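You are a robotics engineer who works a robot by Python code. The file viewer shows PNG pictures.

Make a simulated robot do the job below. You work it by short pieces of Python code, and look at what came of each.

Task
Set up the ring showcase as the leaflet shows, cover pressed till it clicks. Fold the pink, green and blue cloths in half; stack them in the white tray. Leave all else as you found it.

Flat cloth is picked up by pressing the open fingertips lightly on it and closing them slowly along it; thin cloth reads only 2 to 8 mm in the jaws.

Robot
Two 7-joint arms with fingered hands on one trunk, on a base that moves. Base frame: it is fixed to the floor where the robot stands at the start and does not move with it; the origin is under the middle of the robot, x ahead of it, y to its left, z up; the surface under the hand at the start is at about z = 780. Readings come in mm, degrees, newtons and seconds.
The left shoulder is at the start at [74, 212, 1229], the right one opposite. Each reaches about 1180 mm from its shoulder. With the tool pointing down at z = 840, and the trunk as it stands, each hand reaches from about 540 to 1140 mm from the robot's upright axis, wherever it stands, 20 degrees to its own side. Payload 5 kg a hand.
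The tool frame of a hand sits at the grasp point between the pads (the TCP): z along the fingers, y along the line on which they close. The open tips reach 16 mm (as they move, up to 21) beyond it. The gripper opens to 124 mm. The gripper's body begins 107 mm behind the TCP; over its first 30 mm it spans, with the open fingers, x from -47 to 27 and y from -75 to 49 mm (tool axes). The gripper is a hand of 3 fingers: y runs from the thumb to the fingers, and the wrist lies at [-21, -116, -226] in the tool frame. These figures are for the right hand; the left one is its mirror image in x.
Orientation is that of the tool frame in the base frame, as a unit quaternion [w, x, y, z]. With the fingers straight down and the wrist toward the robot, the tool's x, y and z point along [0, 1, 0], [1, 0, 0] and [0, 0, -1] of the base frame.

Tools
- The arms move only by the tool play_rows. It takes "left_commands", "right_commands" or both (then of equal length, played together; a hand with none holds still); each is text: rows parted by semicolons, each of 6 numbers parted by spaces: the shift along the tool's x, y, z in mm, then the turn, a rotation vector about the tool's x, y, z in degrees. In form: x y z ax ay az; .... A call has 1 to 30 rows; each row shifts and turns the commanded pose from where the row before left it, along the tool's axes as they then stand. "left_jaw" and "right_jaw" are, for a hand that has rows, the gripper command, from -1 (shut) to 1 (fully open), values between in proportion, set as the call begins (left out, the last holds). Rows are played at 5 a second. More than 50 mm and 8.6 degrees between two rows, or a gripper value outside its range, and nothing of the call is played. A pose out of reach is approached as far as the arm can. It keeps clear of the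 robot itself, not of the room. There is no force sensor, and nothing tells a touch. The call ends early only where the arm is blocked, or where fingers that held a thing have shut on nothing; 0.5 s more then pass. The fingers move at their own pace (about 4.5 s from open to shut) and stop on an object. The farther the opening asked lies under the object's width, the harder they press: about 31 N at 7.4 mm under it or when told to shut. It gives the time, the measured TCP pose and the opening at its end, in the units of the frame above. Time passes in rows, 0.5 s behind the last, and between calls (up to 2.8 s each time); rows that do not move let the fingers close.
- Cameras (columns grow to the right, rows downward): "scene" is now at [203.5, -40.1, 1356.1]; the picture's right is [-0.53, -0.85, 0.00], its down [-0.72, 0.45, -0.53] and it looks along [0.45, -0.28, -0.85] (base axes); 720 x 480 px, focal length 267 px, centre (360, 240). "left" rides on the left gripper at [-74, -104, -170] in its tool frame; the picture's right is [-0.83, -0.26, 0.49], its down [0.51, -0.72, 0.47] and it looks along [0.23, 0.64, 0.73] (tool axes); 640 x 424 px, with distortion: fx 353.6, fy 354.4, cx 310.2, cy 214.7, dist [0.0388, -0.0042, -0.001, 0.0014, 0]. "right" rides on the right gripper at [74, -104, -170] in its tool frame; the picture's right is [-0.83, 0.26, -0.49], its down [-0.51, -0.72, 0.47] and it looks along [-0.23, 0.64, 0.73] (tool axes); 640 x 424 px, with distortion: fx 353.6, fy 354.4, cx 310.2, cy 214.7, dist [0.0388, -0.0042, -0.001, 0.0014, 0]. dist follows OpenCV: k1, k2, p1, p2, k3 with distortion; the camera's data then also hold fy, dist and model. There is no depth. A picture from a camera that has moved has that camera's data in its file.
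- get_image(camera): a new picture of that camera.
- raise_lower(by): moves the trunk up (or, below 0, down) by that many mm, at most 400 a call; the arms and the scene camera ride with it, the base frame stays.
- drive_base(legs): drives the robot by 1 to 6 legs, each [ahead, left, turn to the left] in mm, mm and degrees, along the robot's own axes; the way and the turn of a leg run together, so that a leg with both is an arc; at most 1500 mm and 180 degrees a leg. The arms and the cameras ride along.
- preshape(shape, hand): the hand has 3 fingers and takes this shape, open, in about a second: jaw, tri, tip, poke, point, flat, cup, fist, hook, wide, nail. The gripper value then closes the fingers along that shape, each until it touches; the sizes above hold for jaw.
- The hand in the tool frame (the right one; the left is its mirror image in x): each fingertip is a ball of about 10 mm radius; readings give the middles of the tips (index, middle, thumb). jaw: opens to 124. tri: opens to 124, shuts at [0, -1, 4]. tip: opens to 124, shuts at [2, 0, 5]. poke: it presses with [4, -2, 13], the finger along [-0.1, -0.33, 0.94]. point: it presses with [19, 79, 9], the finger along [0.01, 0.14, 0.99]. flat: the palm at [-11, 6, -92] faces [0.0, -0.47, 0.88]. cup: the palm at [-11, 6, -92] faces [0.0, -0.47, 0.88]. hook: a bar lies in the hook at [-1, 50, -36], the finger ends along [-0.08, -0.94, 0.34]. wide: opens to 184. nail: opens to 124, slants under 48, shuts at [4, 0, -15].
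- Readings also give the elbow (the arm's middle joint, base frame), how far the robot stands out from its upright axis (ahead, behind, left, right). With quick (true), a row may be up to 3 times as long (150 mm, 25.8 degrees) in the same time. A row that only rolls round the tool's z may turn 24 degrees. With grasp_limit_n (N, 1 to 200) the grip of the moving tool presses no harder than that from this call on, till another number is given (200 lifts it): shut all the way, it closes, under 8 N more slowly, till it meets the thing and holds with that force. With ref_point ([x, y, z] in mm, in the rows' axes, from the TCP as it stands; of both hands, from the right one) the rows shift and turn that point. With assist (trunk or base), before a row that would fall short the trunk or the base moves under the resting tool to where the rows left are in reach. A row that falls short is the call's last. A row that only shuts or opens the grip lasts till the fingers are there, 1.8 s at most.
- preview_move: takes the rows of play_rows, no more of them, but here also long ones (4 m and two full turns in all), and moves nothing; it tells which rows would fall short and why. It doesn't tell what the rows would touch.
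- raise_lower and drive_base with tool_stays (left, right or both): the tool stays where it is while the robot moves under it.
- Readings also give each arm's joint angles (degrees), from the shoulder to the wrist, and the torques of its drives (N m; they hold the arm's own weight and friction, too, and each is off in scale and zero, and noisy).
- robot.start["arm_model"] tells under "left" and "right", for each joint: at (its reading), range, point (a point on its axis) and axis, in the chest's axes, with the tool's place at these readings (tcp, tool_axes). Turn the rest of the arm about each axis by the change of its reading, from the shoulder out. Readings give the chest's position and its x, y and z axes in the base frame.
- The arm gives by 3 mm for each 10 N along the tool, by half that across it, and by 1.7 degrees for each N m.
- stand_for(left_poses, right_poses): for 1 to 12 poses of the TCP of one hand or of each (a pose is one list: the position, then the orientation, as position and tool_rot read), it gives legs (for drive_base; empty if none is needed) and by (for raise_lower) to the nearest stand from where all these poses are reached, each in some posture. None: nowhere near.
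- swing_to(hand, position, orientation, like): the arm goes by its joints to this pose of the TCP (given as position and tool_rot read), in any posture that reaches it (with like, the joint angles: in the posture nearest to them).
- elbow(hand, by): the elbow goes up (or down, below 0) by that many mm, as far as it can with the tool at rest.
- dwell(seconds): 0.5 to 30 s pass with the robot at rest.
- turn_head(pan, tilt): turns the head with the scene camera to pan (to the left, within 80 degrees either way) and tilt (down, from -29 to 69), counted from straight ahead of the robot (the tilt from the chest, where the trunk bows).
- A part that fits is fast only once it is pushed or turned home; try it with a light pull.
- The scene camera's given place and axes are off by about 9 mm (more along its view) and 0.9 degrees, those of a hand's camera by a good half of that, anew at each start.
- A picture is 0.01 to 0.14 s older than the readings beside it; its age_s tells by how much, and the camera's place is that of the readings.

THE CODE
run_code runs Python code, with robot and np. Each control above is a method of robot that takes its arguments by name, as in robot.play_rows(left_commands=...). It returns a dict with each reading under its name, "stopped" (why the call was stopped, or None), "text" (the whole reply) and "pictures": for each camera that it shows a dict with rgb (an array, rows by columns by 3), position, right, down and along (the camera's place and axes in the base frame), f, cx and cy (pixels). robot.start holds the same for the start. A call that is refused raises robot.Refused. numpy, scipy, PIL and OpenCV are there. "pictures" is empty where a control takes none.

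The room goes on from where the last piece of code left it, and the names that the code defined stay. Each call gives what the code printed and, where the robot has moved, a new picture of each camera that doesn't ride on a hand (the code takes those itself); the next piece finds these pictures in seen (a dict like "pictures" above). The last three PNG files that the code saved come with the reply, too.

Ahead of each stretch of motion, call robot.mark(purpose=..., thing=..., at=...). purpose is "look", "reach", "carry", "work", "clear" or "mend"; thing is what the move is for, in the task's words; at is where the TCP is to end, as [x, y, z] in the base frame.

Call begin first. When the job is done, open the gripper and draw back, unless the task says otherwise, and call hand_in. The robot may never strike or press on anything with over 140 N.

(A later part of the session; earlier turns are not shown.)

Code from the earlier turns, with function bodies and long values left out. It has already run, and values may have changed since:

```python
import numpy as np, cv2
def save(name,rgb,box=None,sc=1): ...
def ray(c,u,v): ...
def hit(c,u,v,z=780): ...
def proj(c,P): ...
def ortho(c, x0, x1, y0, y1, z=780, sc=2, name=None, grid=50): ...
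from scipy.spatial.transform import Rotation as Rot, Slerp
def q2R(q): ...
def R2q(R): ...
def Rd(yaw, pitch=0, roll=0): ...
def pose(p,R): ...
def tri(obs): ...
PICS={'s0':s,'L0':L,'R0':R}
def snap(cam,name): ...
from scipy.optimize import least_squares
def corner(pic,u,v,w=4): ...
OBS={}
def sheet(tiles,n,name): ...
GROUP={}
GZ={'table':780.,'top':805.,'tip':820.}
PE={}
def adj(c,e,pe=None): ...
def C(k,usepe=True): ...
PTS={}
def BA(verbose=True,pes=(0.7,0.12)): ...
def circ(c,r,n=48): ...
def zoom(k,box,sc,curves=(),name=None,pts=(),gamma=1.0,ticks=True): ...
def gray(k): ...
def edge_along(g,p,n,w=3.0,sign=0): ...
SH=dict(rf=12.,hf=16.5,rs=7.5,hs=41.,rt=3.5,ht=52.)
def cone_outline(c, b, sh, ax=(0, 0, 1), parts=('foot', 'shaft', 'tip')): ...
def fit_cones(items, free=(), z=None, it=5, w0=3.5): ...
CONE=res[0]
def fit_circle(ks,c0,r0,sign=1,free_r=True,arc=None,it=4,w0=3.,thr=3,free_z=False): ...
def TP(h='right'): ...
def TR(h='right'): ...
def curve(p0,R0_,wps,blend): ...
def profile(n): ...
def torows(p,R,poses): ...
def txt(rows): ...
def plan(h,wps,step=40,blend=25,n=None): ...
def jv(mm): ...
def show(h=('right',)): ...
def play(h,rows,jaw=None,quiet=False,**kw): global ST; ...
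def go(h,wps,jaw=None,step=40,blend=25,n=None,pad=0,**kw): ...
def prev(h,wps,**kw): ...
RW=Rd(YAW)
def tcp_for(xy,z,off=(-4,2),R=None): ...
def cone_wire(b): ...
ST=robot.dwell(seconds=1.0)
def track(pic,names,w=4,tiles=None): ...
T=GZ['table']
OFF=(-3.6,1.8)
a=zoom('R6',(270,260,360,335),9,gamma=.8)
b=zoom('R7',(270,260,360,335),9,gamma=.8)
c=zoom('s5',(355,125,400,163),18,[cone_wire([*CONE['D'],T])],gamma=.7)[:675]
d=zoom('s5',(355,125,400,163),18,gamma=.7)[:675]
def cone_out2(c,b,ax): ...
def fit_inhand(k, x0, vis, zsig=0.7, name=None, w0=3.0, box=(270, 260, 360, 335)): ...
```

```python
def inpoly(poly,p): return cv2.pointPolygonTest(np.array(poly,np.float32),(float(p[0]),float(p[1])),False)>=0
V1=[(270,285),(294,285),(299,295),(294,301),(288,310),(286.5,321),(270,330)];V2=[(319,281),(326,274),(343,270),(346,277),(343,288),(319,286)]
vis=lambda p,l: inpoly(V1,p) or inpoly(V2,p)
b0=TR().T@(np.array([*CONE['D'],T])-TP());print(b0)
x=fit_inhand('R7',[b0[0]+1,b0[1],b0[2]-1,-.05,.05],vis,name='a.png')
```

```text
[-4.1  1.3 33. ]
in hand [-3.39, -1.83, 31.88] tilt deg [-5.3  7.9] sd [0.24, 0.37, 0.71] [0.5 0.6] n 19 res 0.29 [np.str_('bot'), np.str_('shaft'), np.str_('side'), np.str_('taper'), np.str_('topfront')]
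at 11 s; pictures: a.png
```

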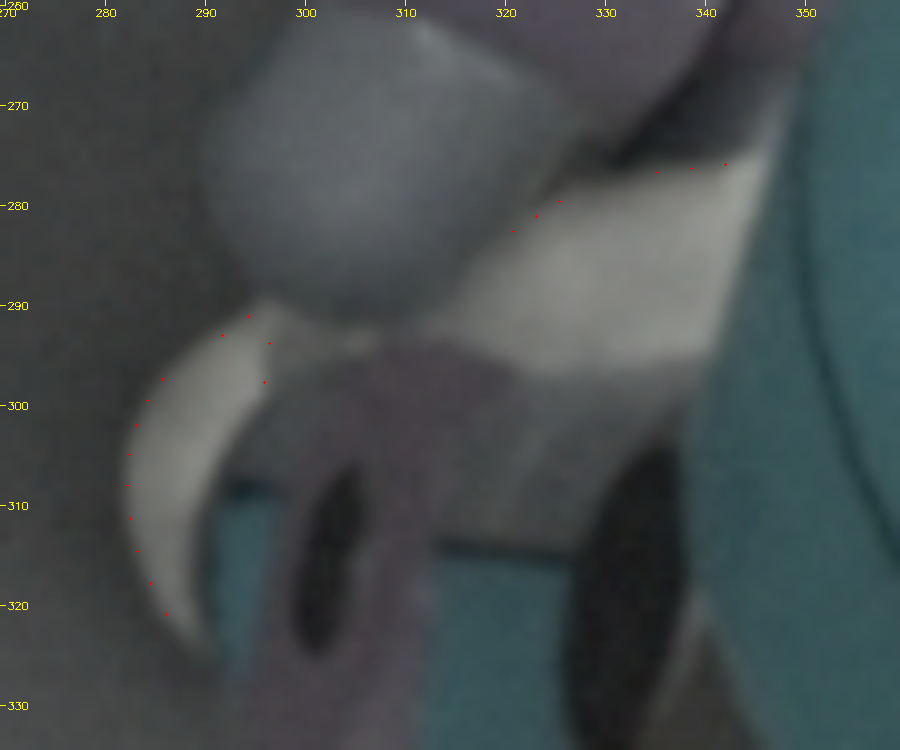

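```python
x=fit_inhand('R7',[-3,-2.4,30.6,x[3],x[4]],vis,zsig=0.05)
H=[fit_circle(['R1'],[*PTS['hole%d'%i][:2],GZ['top']],12.4,w0=1.5)[0] for i in range(1,5)];H=np.array(H)[:,:2]
pf=np.polyfit(np.arange(4),H,1);HOLE=[np.polyval(pf[:,0],i)*np.array([1,0])+np.polyval(pf[:,1],i)*np.array([0,1]) for i in range(5)];print(HOLE)
TOP=GZ['top']
def upright(x,Rb=None):
    Rb=RW if Rb is None else Rb
    a=Rb@np.array([x[3],x[4],-1.]);a/=np.linalg.norm(a);w=np.cross(a,[0,0,1]);s_=np.linalg.norm(w)
    return Rot.from_rotvec(w/max(s_,1e-9)*np.arcsin(s_)).as_matrix()@Rb
def place(x,xy,z,R=None):
    R=upright(x) if R is None else R
    return (np.array([xy[0],xy[1],z])-R@np.array(x[:3]),R)
robot.mark(purpose='carry',thing='first cone to the GREEN hole',at=place(x,HOLE[4],TOP-10)[0].tolist())
go('right',[(TP()+[0,0,55],RW),place(x,HOLE[4],TOP+30),place(x,HOLE[4],TOP+10)],step=32)
snap('right','R8');save('r.png',PICS['R8']['rgb'],None,2)
x=fit_inhand('R8',x,vis,zsig=0.05)
zoom('R8',(200,240,370,370),8,[circ([*h,TOP],12.4) for h in HOLE],'a.png',gamma=.8)
```

```text
in hand [-3.01, -2.39, 30.6] tilt deg [-5.1  7.6] sd [0.12, 0.19, 0.05] [0.5 0.6] n 19 res 0.28 [np.str_('bot'), np.str_('shaft'), np.str_('side'), np.str_('taper'), np.str_('topfront')]
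[array([ 484.9, -275.8]), array([ 494.9, -318. ]), array([ 504.9, -360.2]), array([ 515. , -402.4]), array([ 525. , -444.7])]
right t 13.6 p [ 522.  -439.4  843.4] yaw 13.3 z-axis [0.145, -0.062, -0.988] gap 7.0 [[7.6, 7.6, 3.7], [-15.1, 10.6, 4.8], [0.4, -13.9, 3.1]] q [26.9, 97.3, -28.4, 119.8, 31.9, -31.6, 63.4] tau [17.59, 29.14, 18.71, 1.36, -0.87, 0.57, 0.39] stopped None
in hand [-3.37, -2.29, 30.6] tilt deg [-5.9  8. ] sd [0.14, 0.29, 0.05] [0.9 1. ] n 15 res 0.19 [np.str_('bot'), np.str_('shaft'), np.str_('taper'), np.str_('topfront')]
at 14 s; pictures: scene, r.png, a.png
```

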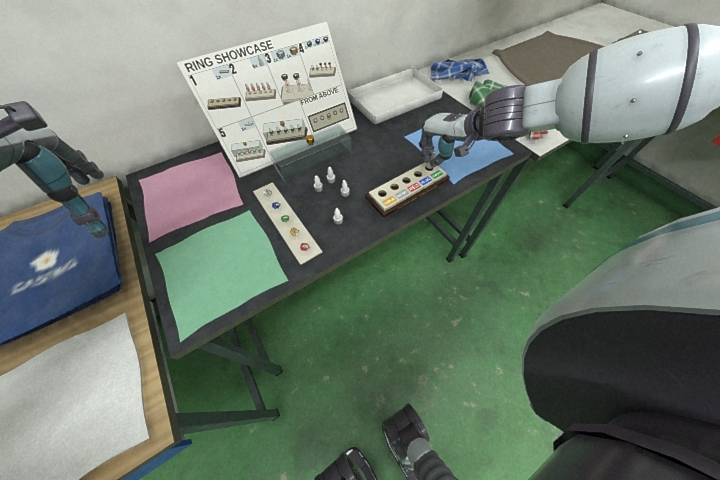

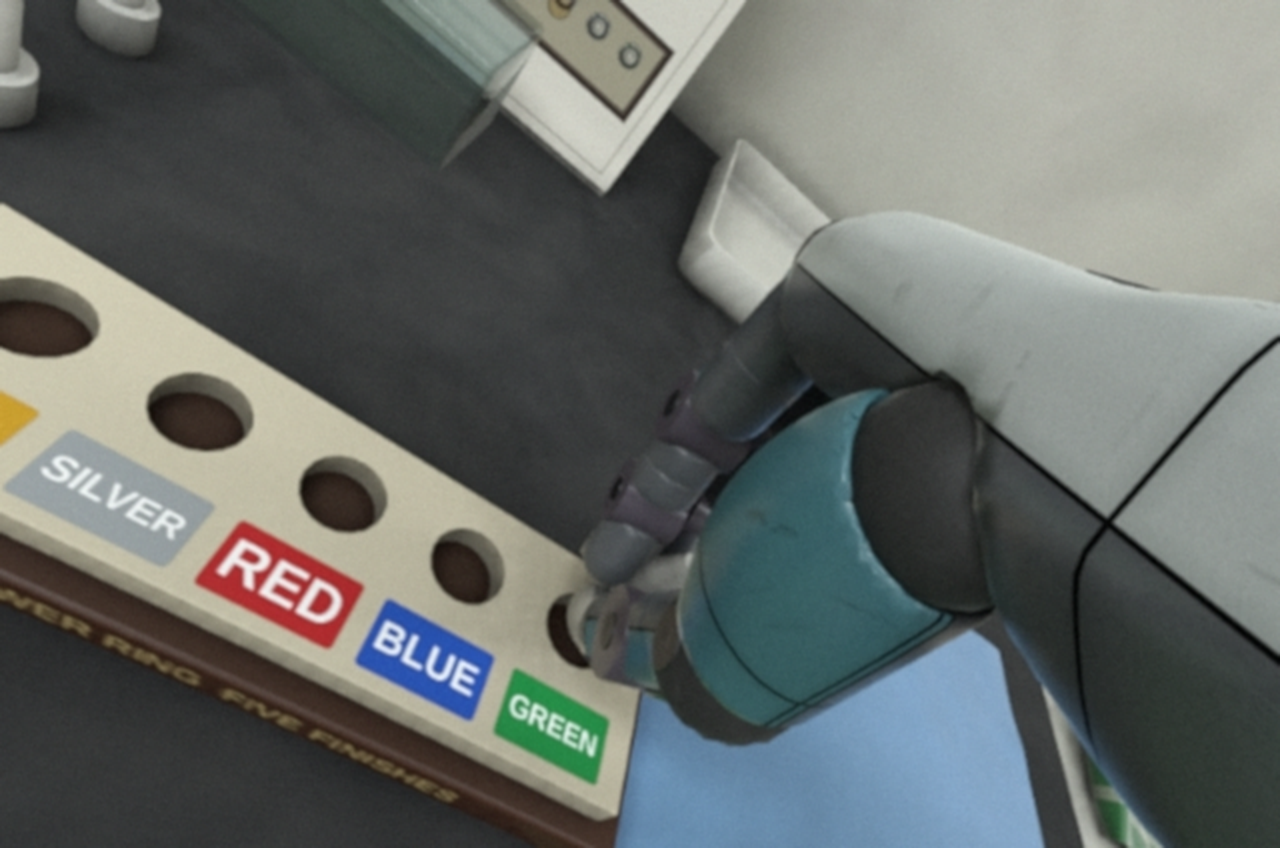

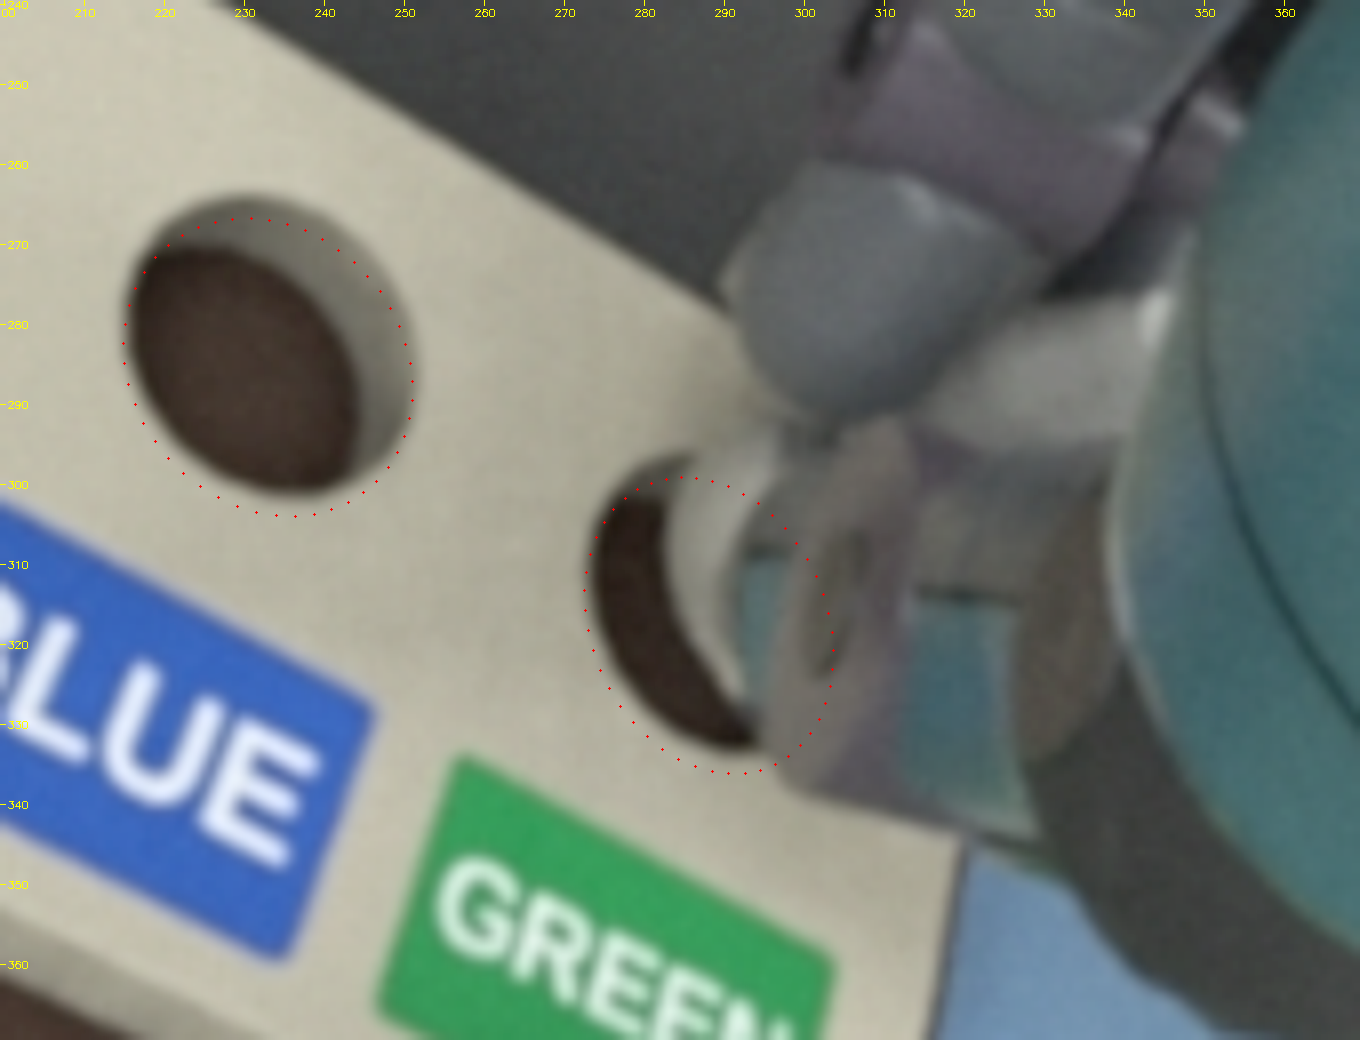

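```python
for i in range(2,5):
    c0=hit(C('R8'),*(proj(C('R8'),[*HOLE[i-1],TOP])[0]+[0,-3]),TOP)
    xx=fit_circle(['R8'],c0,12.4,w0=1.5);print(xx);xx=xx[0];OBS['hole%d'%i]['R8']=tuple(proj(C('R8'),[xx[0],xx[1],xx[3]])[0])
c0=hit(C('R8'),*(proj(C('R8'),[*HOLE[4],TOP])[0]+[0,-3]),TOP)
xx=fit_circle(['R8'],c0,12.45,w0=1.5,free_r=False,arc=np.arange(60,215,7.5));print(xx)
lab={'redTL':{'R1':(145,379),'R8':(121,260)},'redTR':{'R1':(189,396),'R8':(182,292)},'redBL':{'R1':(131,406),'R8':(97,290)},'bluTL':{'R1':(198,400),'R8':(194,299)},'bluTR':{'R1':(239,416),'R8':(246.5,328)}}
for n,d in lab.items():
    OBS[n]={k:corner(k,*p) for k,p in d.items()};GROUP[n]=('top',0.1,0.2)
OBS['faBR']['R8']=corner('R8',312,60);OBS['faTR']['R8']=corner('R8',336,27);OBS['leafBR']['R8']=corner('R8',302,97)
track('R6',['faBL','faBR','faTR','faTL']);track('R7',['faBL','faBR','faTR','faTL'])
BA(pes=(1.2,0.2))
for i in range(1,5): print(PTS['hole%d'%i])
```

```text
([496.13, -316.54, 12.71, 802.02], 0.1, 50)
([506.42, -359.08, 12.67, 802.02], 0.1, 50)
([516.69, -401.58, 12.66, 802.02], 0.08, 50)
([526.88, -443.95, 12.45, 802.02], 0.14, 23)
out R6 faTL
out R7 faTL
cost 19.124993137552845 {'scene': [-1.36, -2.5, -1.04, -0.1, -0.14, 0.94], 'left': [1.41, 0.54, -2.78, -0.1, 0.4, 0.1], 'right': [0.71, -2.71, -0.56, 0.12, -0.54, -0.16]} sd [3.05, 2.75, 3.79, 0.18, 0.19, 0.2, 2.65, 2.44, 3.49, 0.25, 0.3, 0.24, 0.93, 1.06, 2.91, 0.21, 0.2, 0.19] {'table': np.float64(778.3), 'top': np.float64(804.8), 'tip': np.float64(831.3)} [2.8 2.8 2.7] lo [-1.2 -1.  -0.2]
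L0 [-0.28, -0.03, 0.09, -0.01, 0.02, -0.02] {}
L1 [0.09, -0.13, -0.13, -0.02, 0.03, -0.03] {}
R0 [-0.45, 0.28, -0.79, -0.04, 0.08, 0.02] {}
R1 [-0.43, 0.02, 0.39, 0.05, 0.1, 0.01] {}
R2 [0.23, -0.52, 0.49, -0.01, -0.01, 0.15] {}
R3 [0.2, 0.32, -0.18, -0.01, 0.0, 0.05] {}
R5 [0.49, 0.38, -0.27, 0.06, 0.01, -0.04] {}
R6 [0.26, 0.08, 0.51, 0.01, -0.03, 0.0] {}
R7 [0.43, 0.21, 0.58, -0.01, -0.03, 0.02] {}
R8 [-0.62, -0.67, -0.78, 0.01, -0.02, -0.11] {}
s0 [-0.26, -0.59, 0.17, 0.02, 0.0, 0.02] {}
s1 [0.17, 0.04, 0.09, 0.01, -0.0, -0.01] {}
s2 [0.23, 0.35, 0.15, -0.01, -0.0, -0.01] {}
s4 [0.28, 0.39, 0.01, 0.0, -0.0, -0.02] {}
tool [array([ 0.5, -0.9]), array([-0.4,  0.7])]
[ 483.6 -275.4  804.8]
[ 493.5 -317.5  804.8]
[ 503.4 -359.5  804.8]
[ 513.4 -401.5  804.8]
at 14 s; pictures: none, as the robot has not moved
```

```python
T=GZ['table'];TOP=GZ['top']
def truepose(k):
    c=PICS[k];pe=PE.get(k,np.zeros(6));Q=Rot.from_rotvec(np.radians(pe[3:])).as_matrix();return c['tp']+pe[:3],Q@c['tR']
print(fit_cones([('D',['R5','R6'],CONE['D'])],free=('rf','hf','rs','hs','rt','ht')))
zt=truepose('R7')[0][2]-T;print('table in tool',zt)
x7=fit_inhand('R7',[-3,-2.4,zt-2.3,x[3],x[4]],vis,zsig=0.05)
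V3=[(270,297),(284,297),(288,303),(287,310),(292,324),(270,335)]
vis8=lambda p,l: inpoly(V3,p) or inpoly(V2,p) or (l=='topfront' and inpoly(V1,p))
x8=fit_inhand('R8',x7,vis8,zsig=0.05,name='a.png')
H=np.array([PTS['hole%d'%i][:2] for i in range(1,5)]);pf=np.polyfit(np.arange(4),H,1);HOLE=[pf[0]*i+pf[1] for i in range(5)]
print(HOLE[4],fit_circle(['R8'],[*HOLE[4],TOP],12.5,w0=1.5,free_r=False,arc=np.arange(60,215,7.5)),fit_circle(['R8'],[*HOLE[3],TOP],12.5,w0=1.5))
tp,tR=truepose('R8')
for xx in (x7,x8): print('foot',tp+tR@xx[:3],'axis',np.degrees(tR@np.array([xx[3],xx[4],-1]))[:2])
```

```text
({'D': array([ 675.3, -336.8])}, {'rf': np.float64(12.08), 'hf': np.float64(16.01), 'rs': np.float64(7.49), 'hs': np.float64(38.83), 'rt': np.float64(2.08), 'ht': np.float64(51.72)}, 0.58, 97)
table in tool 31.43659493641462
in hand [-2.33, -3.38, 29.14] tilt deg [-5.   7.4] sd [0.12, 0.19, 0.05] [0.5 0.6] n 19 res 0.27 [np.str_('bot'), np.str_('shaft'), np.str_('side'), np.str_('taper'), np.str_('topfront')]
in hand [-2.69, -3.01, 29.14] tilt deg [-5.3  7. ] sd [0.15, 0.21, 0.05] [0.6 0.6] n 17 res 0.22 [np.str_('bot'), np.str_('shaft'), np.str_('taper'), np.str_('topfront')]
[ 523.3 -443.5] ([523.42, -443.5, 12.5, 804.78], 0.08, 23) ([513.35, -401.49, 12.49, 804.78], 0.08, 50)
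foot [ 522.8 -444.9  813.6] axis [0.  0.3]
foot [ 523.3 -445.2  813.7] axis [-0.4 -0.1]
at 14 s; pictures: a.png
```

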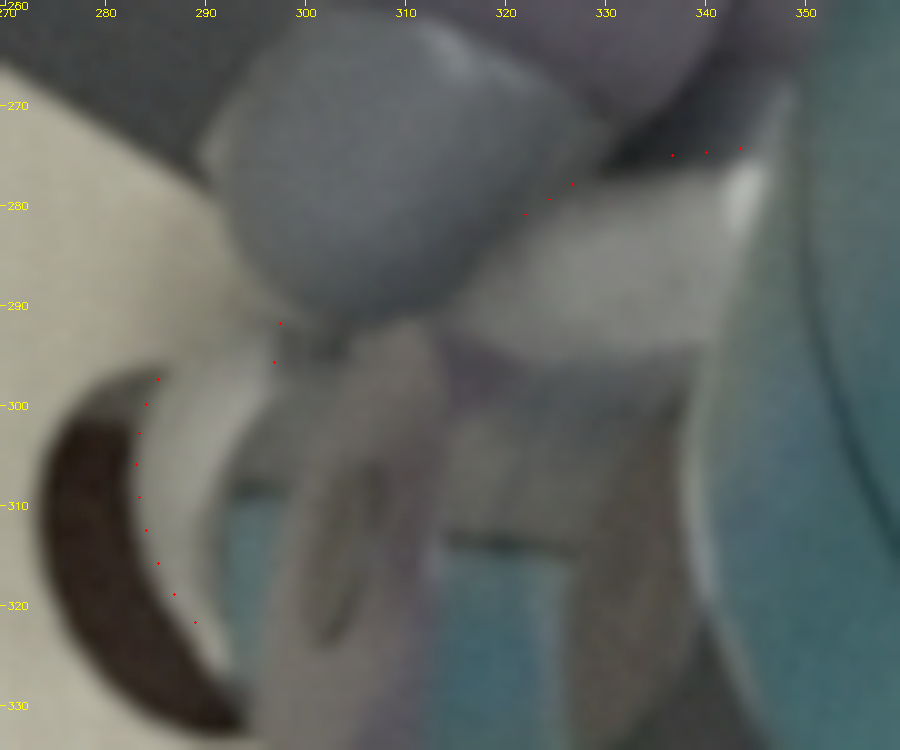

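```python
def shift(h,d,n=3,jaw=None,pad=0,**kw):
    go(h,[(TP(h)+np.array(d,float),TR(h))],n=n,jaw=jaw,pad=pad,**kw)
shift('right',[0.1,1.7,-7.5],n=2)
snap('right','R9');PE['R9']=PE['R8'].copy()
x9=fit_inhand('R9',x8,vis8,zsig=0.05)
tp,tR=truepose('R9');print('foot',tp+tR@x9[:3],tp+tR@x8[:3])
print(fit_circle(['R9'],[*HOLE[3],TOP],12.5,w0=1.5),fit_circle(['R9'],[*HOLE[2],TOP],12.5,w0=1.5),HOLE[3],HOLE[2])
zoom('R9',(255,265,355,345),10,[circ([*HOLE[4],TOP],12.5)],'a.png',gamma=.8)
```

```text
right t 14.3 p [ 521.7 -437.6  835.2] yaw 13.3 z-axis [0.145, -0.062, -0.988] gap 7.0 [[7.6, 7.6, 3.7], [-15.1, 10.6, 4.8], [0.4, -13.9, 3.1]] q [26.6, 96.0, -28.2, 119.5, 31.4, -32.2, 62.9] tau [18.58, 30.62, 18.84, 1.52, -0.85, 0.54, 0.39] stopped None
in hand [-3.91, -2.55, 29.14] tilt deg [-1.   4.2] sd [0.13, 0.22, 0.05] [0.2 0.4] n 17 res 0.32 [np.str_('bot'), np.str_('shaft'), np.str_('taper'), np.str_('tipfront'), np.str_('topfront')]
foot [ 523.7 -444.4  805.7] [ 523.  -443.4  805.5]
([512.83, -401.63, 12.43, 804.78], 0.11, 50) ([502.92, -359.83, 12.45, 804.78], 0.08, 50) [ 513.4 -401.5] [ 503.5 -359.5]
at 14 s; pictures: scene, a.png
```

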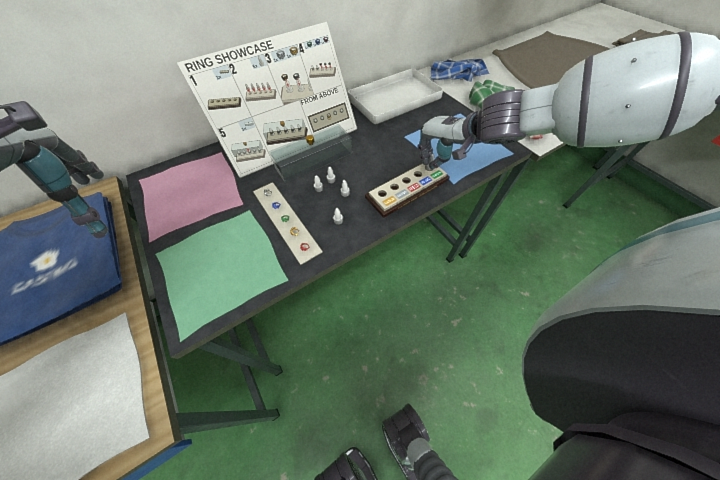

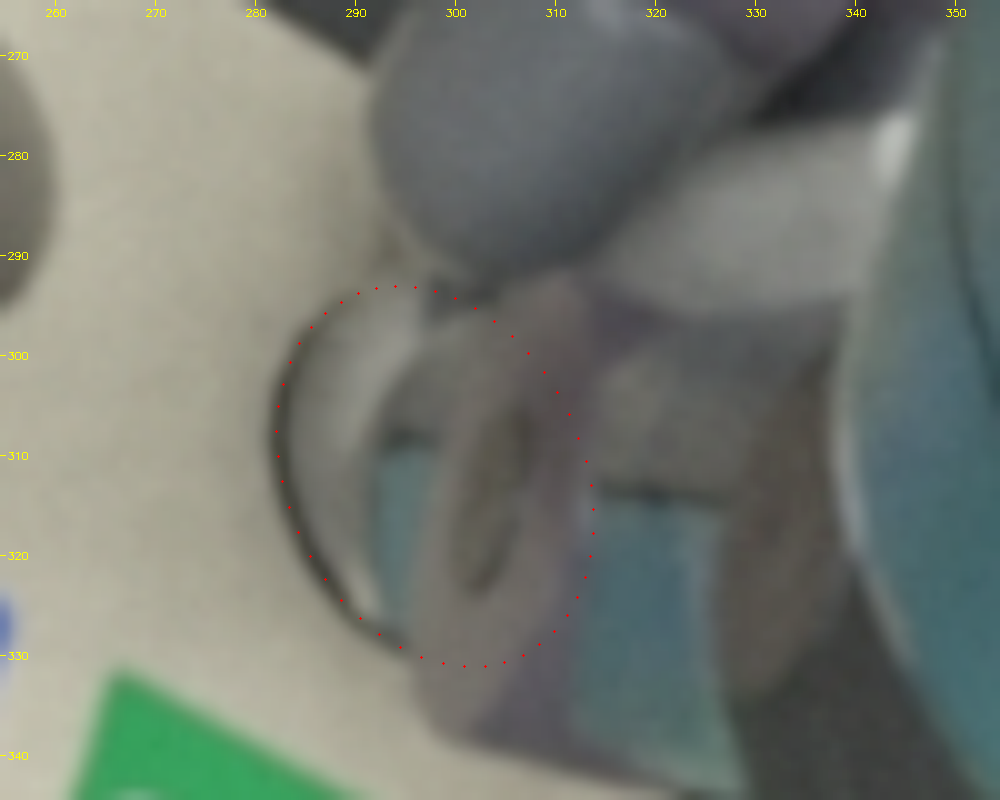

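```python
for d in (5,6,7,8): print(d,fit_circle(['R8'],[*HOLE[3],TOP-d],12.5,w0=2,free_r=False,arc=np.r_[-70:50:7.5]))
robot.mark(purpose='work',thing='press first cone home',at=(TP()+[0,0,-9]).tolist())
shift('right',[-0.1,0,-9],n=3)
snap('right','R10');PE['R10']=PE['R8'].copy()
print(fit_circle(['R10'],[*HOLE[3],TOP],12.5,w0=2.5),fit_circle(['R10'],[*HOLE[2],TOP],12.5,w0=2.5),HOLE[3],HOLE[2])
zoom('R10',(255,255,355,345),10,[circ([*HOLE[4],TOP],12.5)],'a.png',gamma=.8)
```

```text
5 ([514.6, -401.73, 12.5, 799.78], 0.0, 2)
6 ([513.38, -401.52, 12.5, 798.78], 0.0, 2)
7 ([511.37, -401.16, 12.5, 797.78], 0.08, 18)
8 ([512.1, -401.28, 12.5, 796.78], 0.08, 18)
right t 15.4 p [ 521.4 -436.9  827.8] yaw 13.3 z-axis [0.148, -0.064, -0.987] gap 6.7 [[7.6, 7.6, 3.7], [-15.1, 10.6, 4.8], [0.4, -13.9, 3.1]] q [26.5, 94.9, -28.3, 119.1, 30.3, -32.5, 62.8] tau [16.88, 29.2, 16.98, 1.88, -0.43, 0.62, 0.32] stopped None
([513.12, -401.71, 12.46, 804.78], 0.12, 50) ([503.19, -359.8, 12.49, 804.78], 0.09, 50) [ 513.4 -401.5] [ 503.5 -359.5]
at 15 s; pictures: scene, a.png
```

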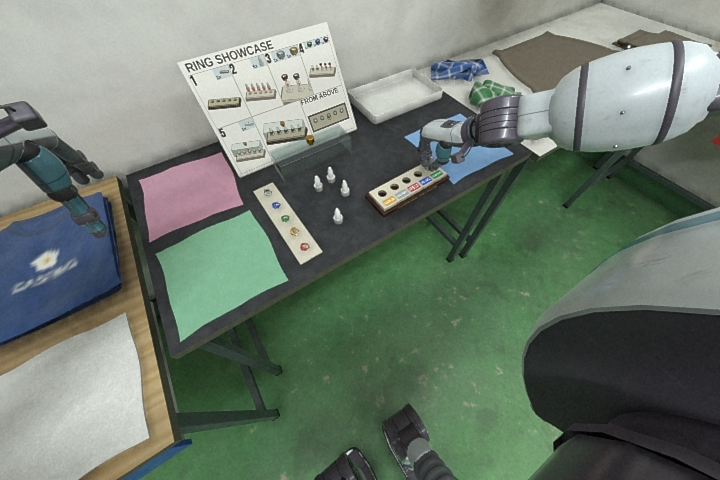

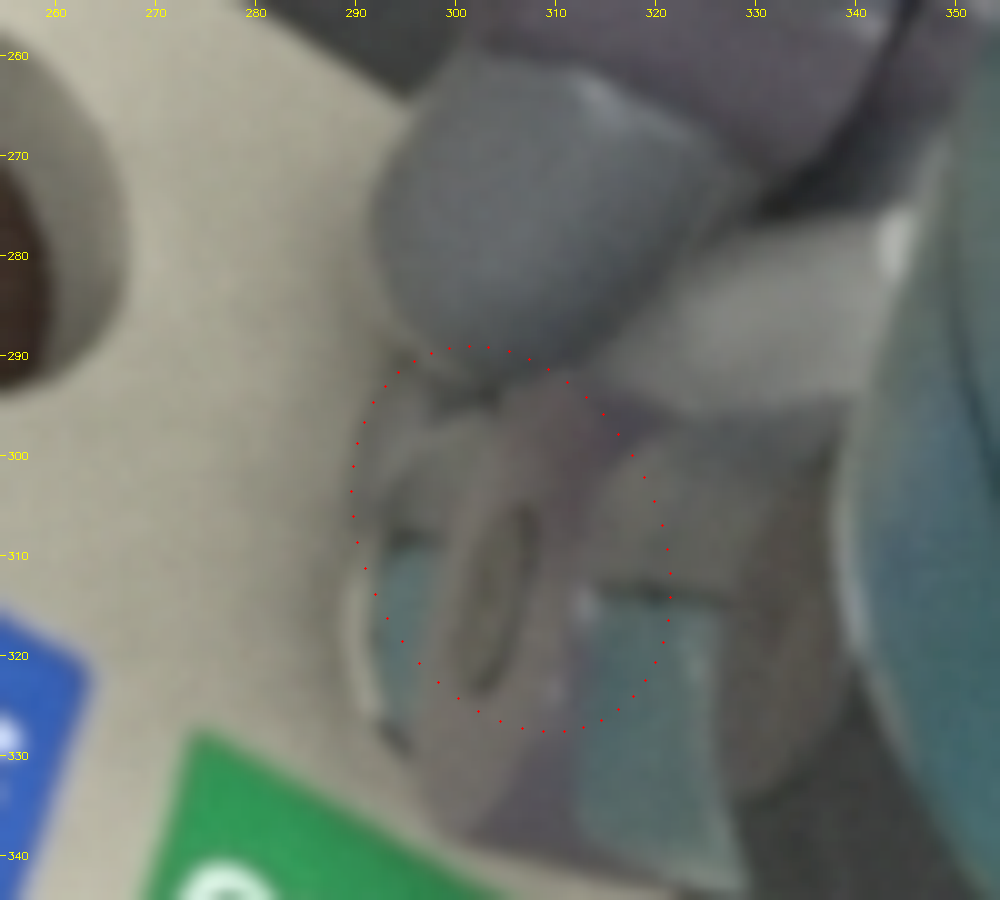

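```python
shift('right',[0,0,-6],n=3)
snap('right','R11');PE['R11']=PE['R8'].copy()
print(fit_circle(['R11'],[*HOLE[3],TOP],12.5,w0=2.5),fit_circle(['R11'],[*HOLE[2],TOP],12.5,w0=2.5),HOLE[3],HOLE[2])
zoom('R11',(255,255,355,345),10,[circ([*HOLE[4],TOP],12.5),cone_wire([*HOLE[4],TOP-10])],'a.png',gamma=.8)
```

```text
right t 16.2 p [ 522.4 -436.9  827.4] yaw 13.3 z-axis [0.15, -0.064, -0.987] gap 3.4 [[8.6, 5.1, 3.6], [-15.1, 10.6, 4.8], [-0.1, -13.2, 3.2]] q [26.5, 94.6, -28.3, 118.9, 30.0, -32.5, 62.8] tau [11.61, 24.67, 9.48, 2.11, 0.2, 0.21, 0.23] stopped None
([513.45, -401.57, 12.49, 804.78], 0.13, 50) ([503.47, -359.67, 12.5, 804.78], 0.09, 50) [ 513.4 -401.5] [ 503.5 -359.5]
at 16 s; pictures: scene, a.png
```

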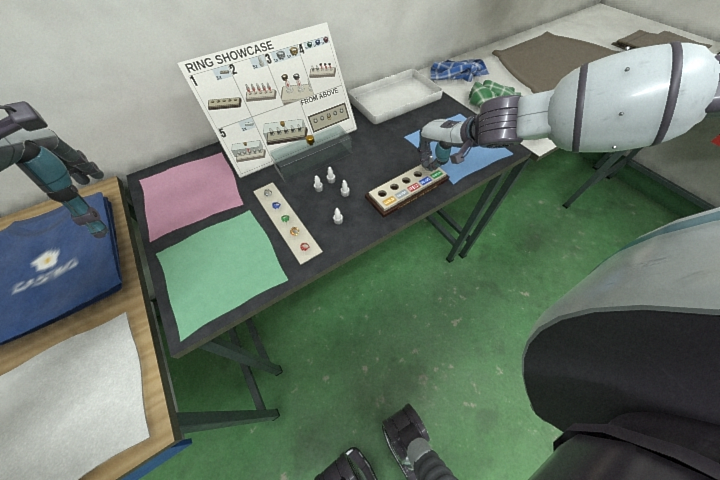

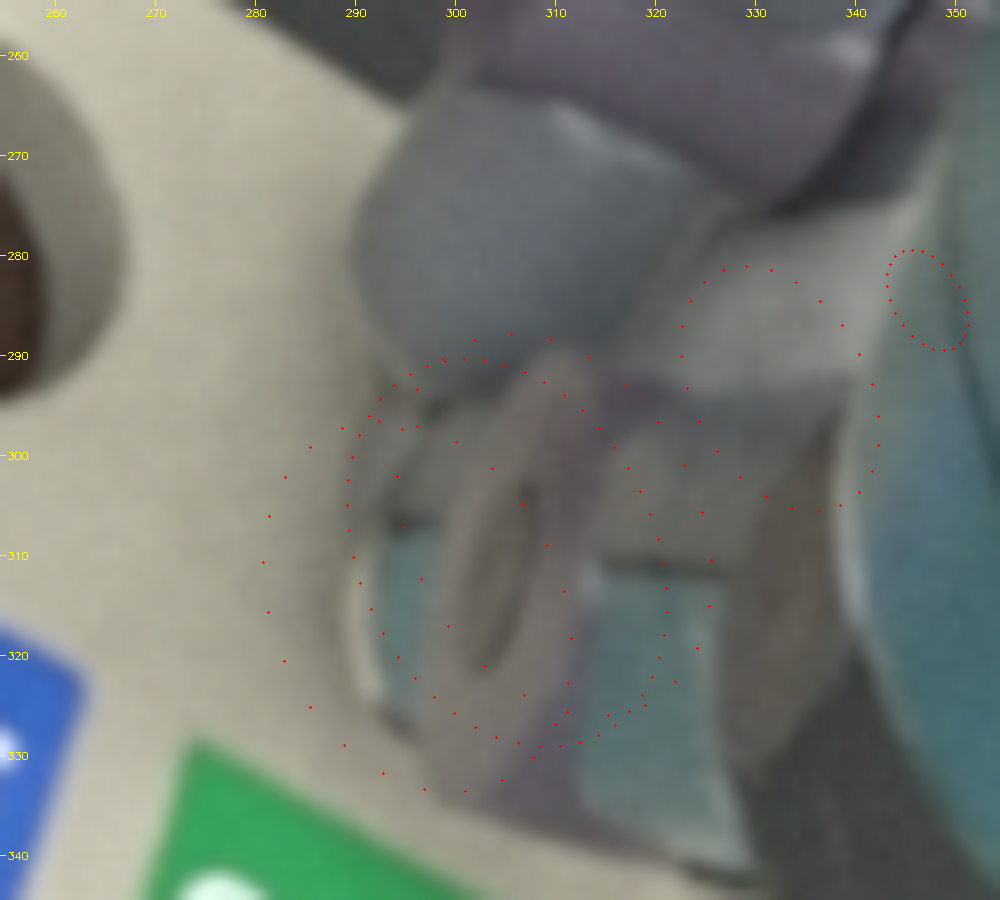

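```python
robot.mark(purpose='work',thing='light pull on first cone',at=(TP()+[0,0,2.5]).tolist())
shift('right',[0,0,9.7],n=3)
snap('right','R12');PE['R12']=PE['R8'].copy()
zoom('R12',(255,255,355,345),10,[circ([*HOLE[4],TOP],12.5)],'a.png',gamma=.8)
```

```text
right t 17.2 p [ 521.6 -437.3  830.2] yaw 13.3 z-axis [0.145, -0.062, -0.988] gap 3.4 [[8.0, 5.1, 3.9], [-15.4, 12.0, 4.8], [-0.1, -13.2, 3.2]] q [26.6, 95.4, -28.3, 119.2, 30.7, -32.3, 63.0] tau [18.17, 29.63, 18.62, 1.8, -0.78, 0.75, 0.38] stopped None
at 17 s; pictures: scene, a.png
```

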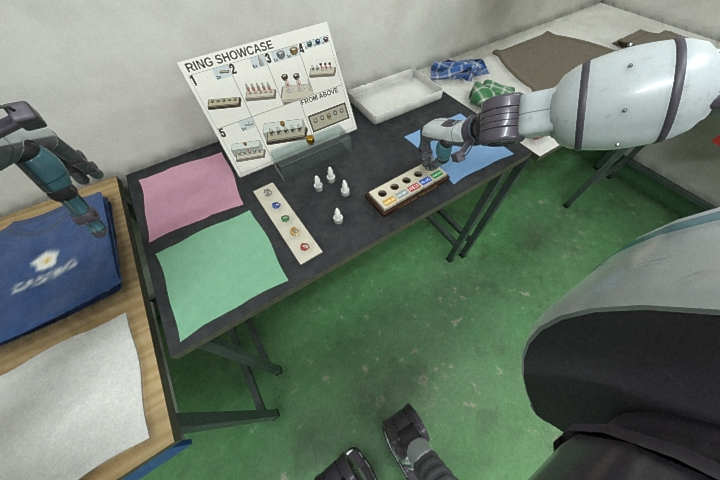

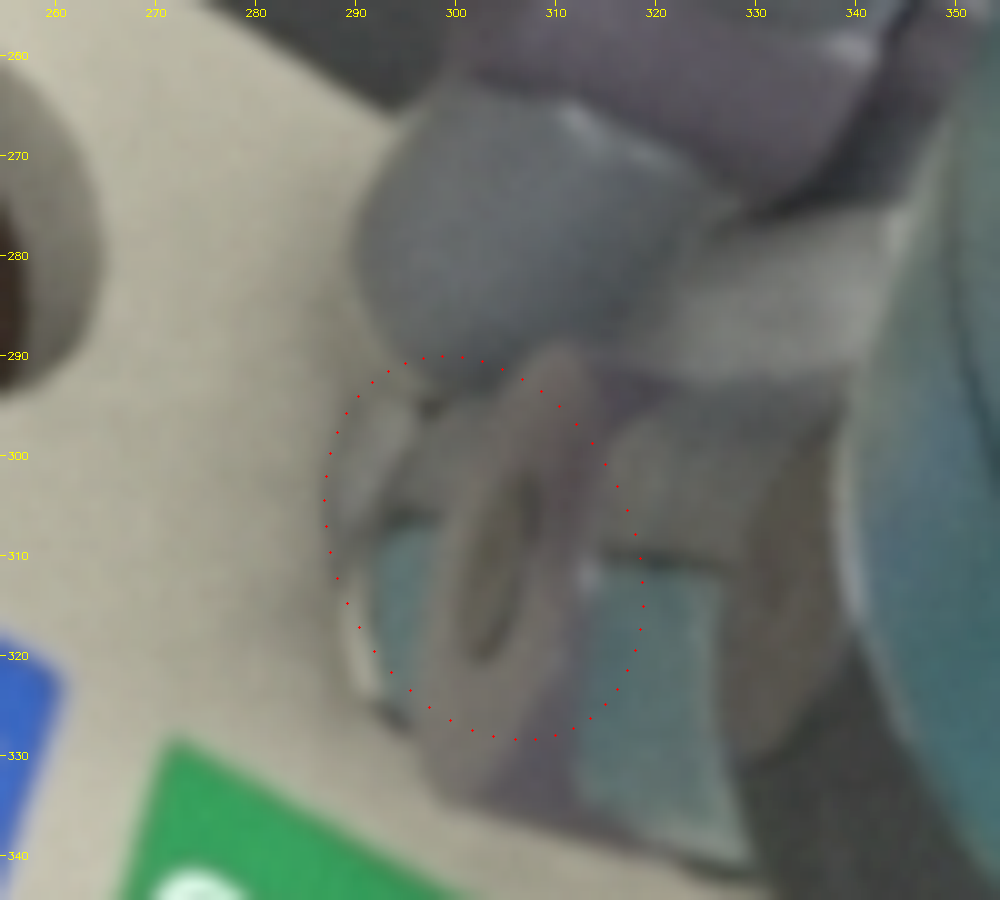

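```python
robot.mark(purpose='clear',thing='first cone',at=(TP()+[0,0,40]).tolist())
shift('right',[0,0,-2.3],n=1,pad=3,jaw=32)
go('right',[(TP()+[0,0,36],RW)],step=18)
snap('right','R13');PE['R13']=PE['R8'].copy()
a=fit_circle(['R13'],[*HOLE[3],TOP],12.5,w0=3);b=fit_circle(['R13'],[*HOLE[2],TOP],12.5,w0=3);print(a,b,HOLE[3],HOLE[2])
zoom('R13',(235,260,355,360),10,[circ([*HOLE[4],TOP],12.5),cone_wire([*HOLE[4],TOP-10])],'a.png',gamma=.8)
```

```text
right t 18.5 p [ 521.5 -437.5  827.8] yaw 13.3 z-axis [0.145, -0.062, -0.988] gap 29.1 [[7.9, 25.0, 4.9], [-14.9, 26.0, 4.6], [-0.5, -27.6, 3.8]] q [26.5, 95.1, -28.4, 119.1, 30.5, -32.4, 62.9] tau [17.95, 29.31, 18.84, 1.55, -0.82, 0.65, 0.41] stopped None
right t 19.6 p [ 521.3 -437.4  864.1] yaw 13.5 z-axis [0.002, 0.003, -1.0] gap 32.2 [[7.9, 25.0, 4.9], [-14.9, 26.0, 4.6], [-0.5, -27.6, 3.8]] q [21.9, 99.3, -19.5, 116.4, 59.0, -31.3, 44.2] tau [19.37, 29.24, 19.27, 0.78, -0.67, 0.97, 0.37] stopped None
([513.23, -401.87, 12.46, 804.78], 0.12, 50) ([503.42, -359.86, 12.47, 804.78], 0.11, 50) [ 513.4 -401.5] [ 503.5 -359.5]
at 20 s; pictures: scene, a.png
```

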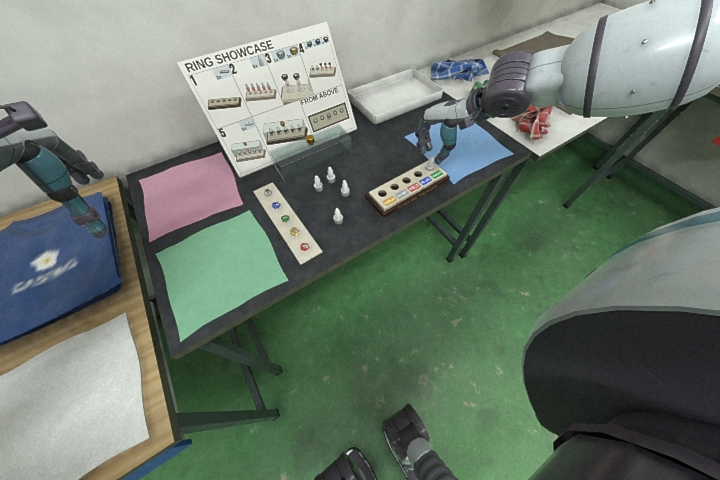

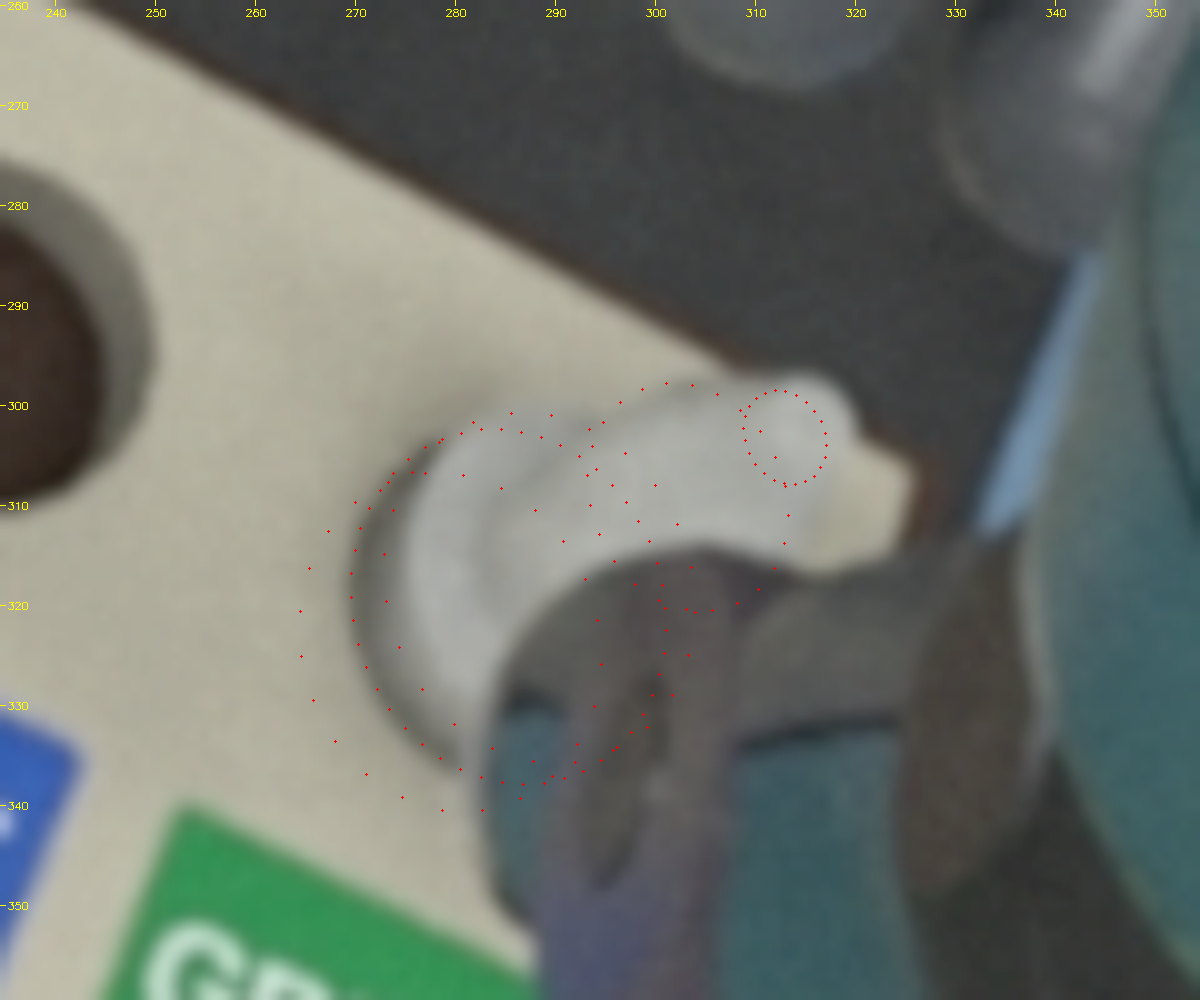

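```python
off=PE['R8'][:3]+np.array([0.15,0.35,0])   # true = told + off
tipI=np.array(ST['right_fingertips'][0])
tgt=np.array([*HOLE[4],TOP-7+51+10.5])-RW@tipI-off
print(tgt,TP())
robot.mark(purpose='work',thing='press first cone home',at=(tgt-[0,0,3]).tolist())
go('right',[(TP()+[0,0,9],RW),(tgt+[0,0,9],RW),(tgt+[0,0,2],RW)],step=12,blend=6)
snap('right','R14');PE['R14']=PE['R8'].copy()
zoom('R14',(250,220,370,330),9,[cone_wire([*HOLE[4],TOP-7])],'a.png',gamma=.8,pts=[truepose('R14')[0]+truepose('R14')[1]@tipI])
```

```text
[ 501.2 -456.6  865. ] [ 521.3 -437.4  864.1]
right t 21.0 p [ 501.3 -456.2  866.9] yaw 13.0 z-axis [0.0, -0.003, -1.0] gap 32.2 [[7.9, 25.0, 4.9], [-14.9, 26.0, 4.6], [-0.5, -27.6, 3.8]] q [26.0, 104.8, -28.0, 118.0, 57.0, -25.9, 48.9] tau [17.5, 30.3, 18.43, -0.35, -0.39, 0.87, 0.26] stopped None
at 21 s; pictures: scene, a.png
```

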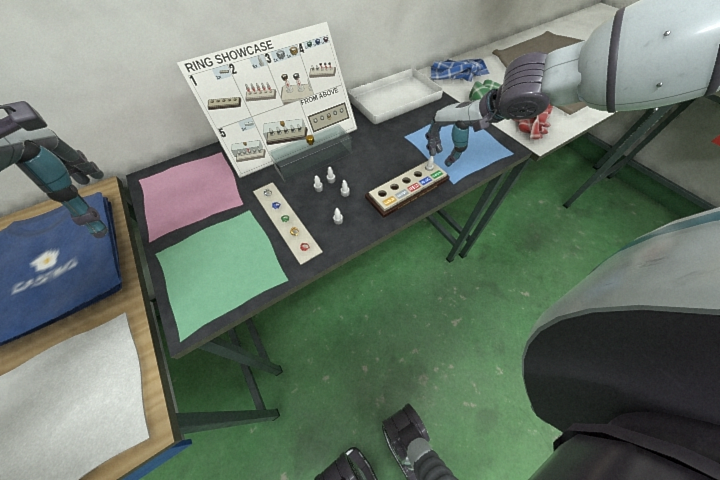

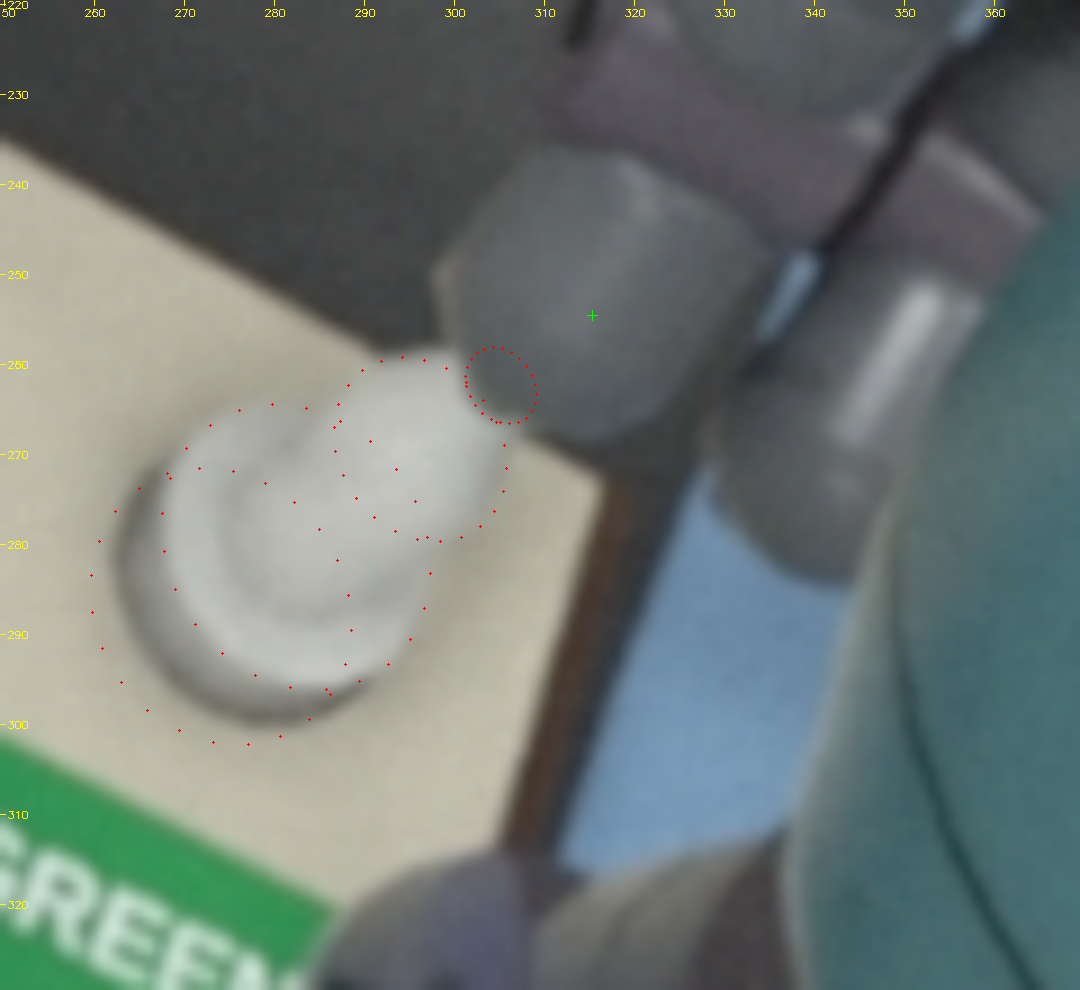

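```python
shift('right',[0,0,-12],n=4)
snap('right','R15');PE['R15']=PE['R8'].copy()
zoom('R15',(250,220,370,330),9,[cone_wire([*HOLE[4],TOP-7])],'a.png',gamma=.8)
```

```text
right t 22.3 p [ 502.9 -455.5  861.8] yaw 13.1 z-axis [0.012, 0.003, -1.0] gap 32.5 [[7.8, 24.4, 3.9], [-14.9, 26.0, 4.6], [-0.5, -27.6, 3.8]] q [26.5, 103.7, -28.6, 117.6, 55.1, -25.6, 49.7] tau [11.81, 26.05, 8.26, 0.05, -0.22, -0.58, 0.07] stopped None
at 22 s; pictures: scene, a.png
```

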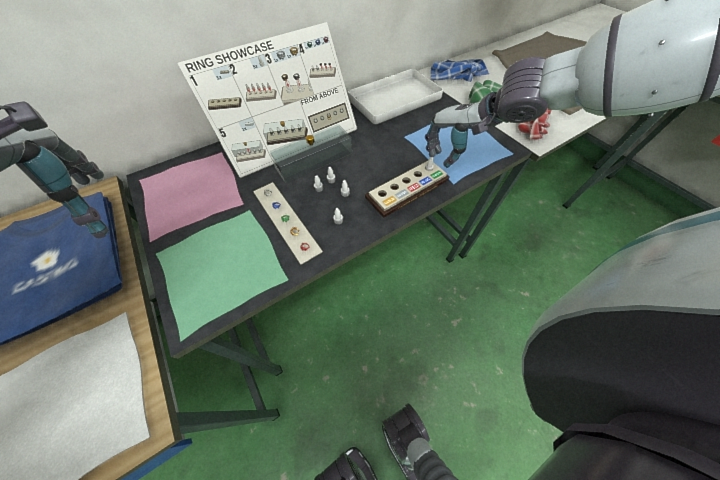

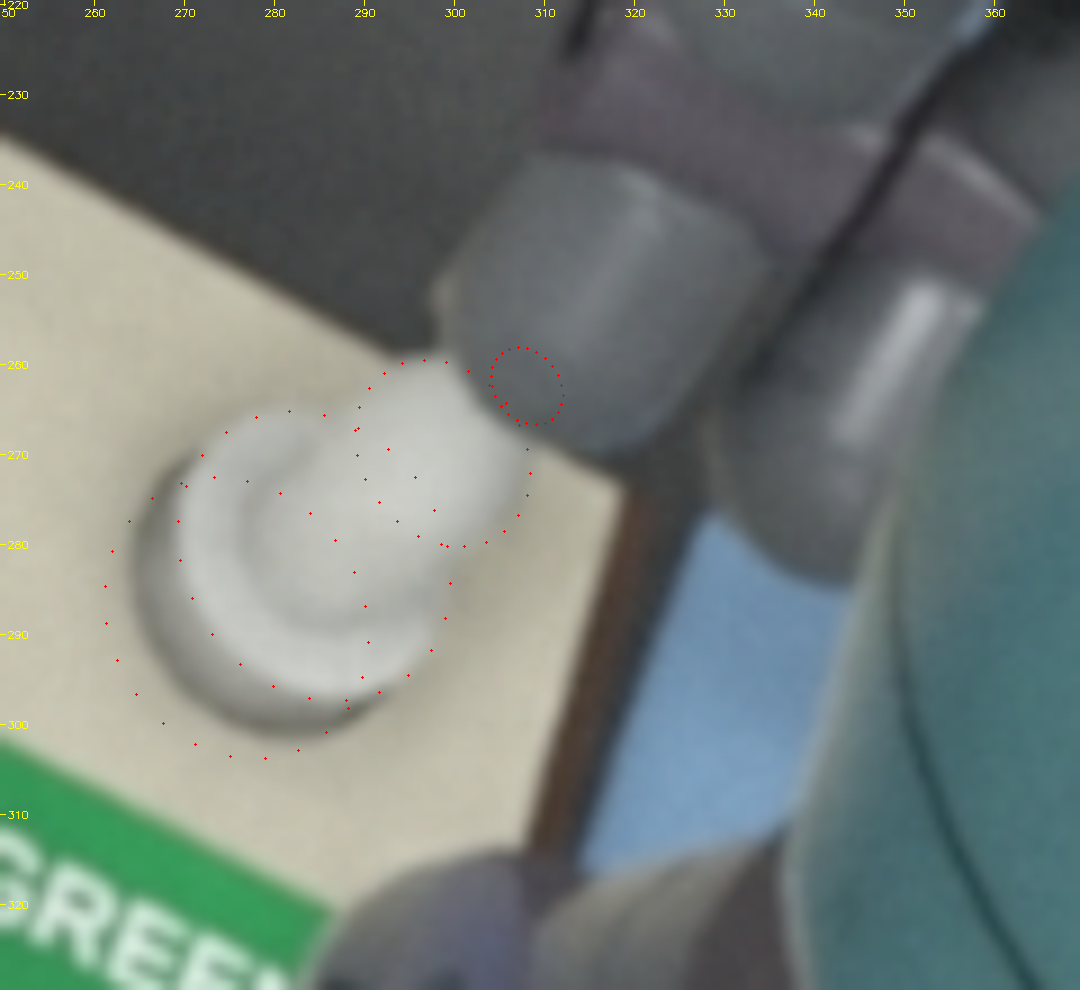

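```python
shift('right',[-1,-0.5,-7],n=3)
snap('right','R16');PE['R16']=PE['R8'].copy()
def depth_of(k,i,z0=None):
    a=fit_circle([k],[*HOLE[i],TOP],12.5,w0=1.5,free_r=False,sign=1,arc=np.arange(100,215,7.5))[0]
    b=fit_circle([k],[a[0],a[1],TOP+8],12.1,w0=2.0,free_r=False,sign=-1,arc=np.arange(100,215,7.5))[0]
    c=C(k);v=np.array(b[:2]+[TOP+8])-c['position'];e=v[:2]/np.linalg.norm(v[:2]);d=(np.array(b[:2])-a[:2])
    return np.round(a[:2],2),'foot top over base',round(8+(d@e)*abs(v[2])/np.linalg.norm(v[:2]),2),'side',round(d@[-e[1],e[0]],2)
for k in('R13','R14','R15','R16'): print(k,depth_of(k,4))
zoom('R16',(250,220,370,330),9,[cone_wire([*HOLE[4],TOP-7])],'a.png',gamma=.8)
```

```text
right t 23.4 p [ 502.6 -455.5  861.6] yaw 13.1 z-axis [0.026, 0.007, -1.0] gap 31.9 [[7.8, 24.4, 3.9], [-14.9, 26.0, 4.6], [-0.5, -27.6, 3.8]] q [27.2, 103.5, -29.7, 117.6, 53.5, -24.8, 51.0] tau [5.16, 21.61, 0.83, 0.85, 0.34, -1.65, -0.28] stopped None
R13 (array([ 522.7, -443.6]), 'foot top over base', np.float64(8.76), 'side', np.float64(-0.17))
R14 (array([ 522.6, -443.2]), 'foot top over base', np.float64(9.07), 'side', np.float64(-0.09))
R15 (array([ 522.8, -443.2]), 'foot top over base', np.float64(8.94), 'side', np.float64(0.08))
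R16 (array([ 522.4, -443.3]), 'foot top over base', np.float64(8.91), 'side', np.float64(0.14))
at 23 s; pictures: scene, a.png
```

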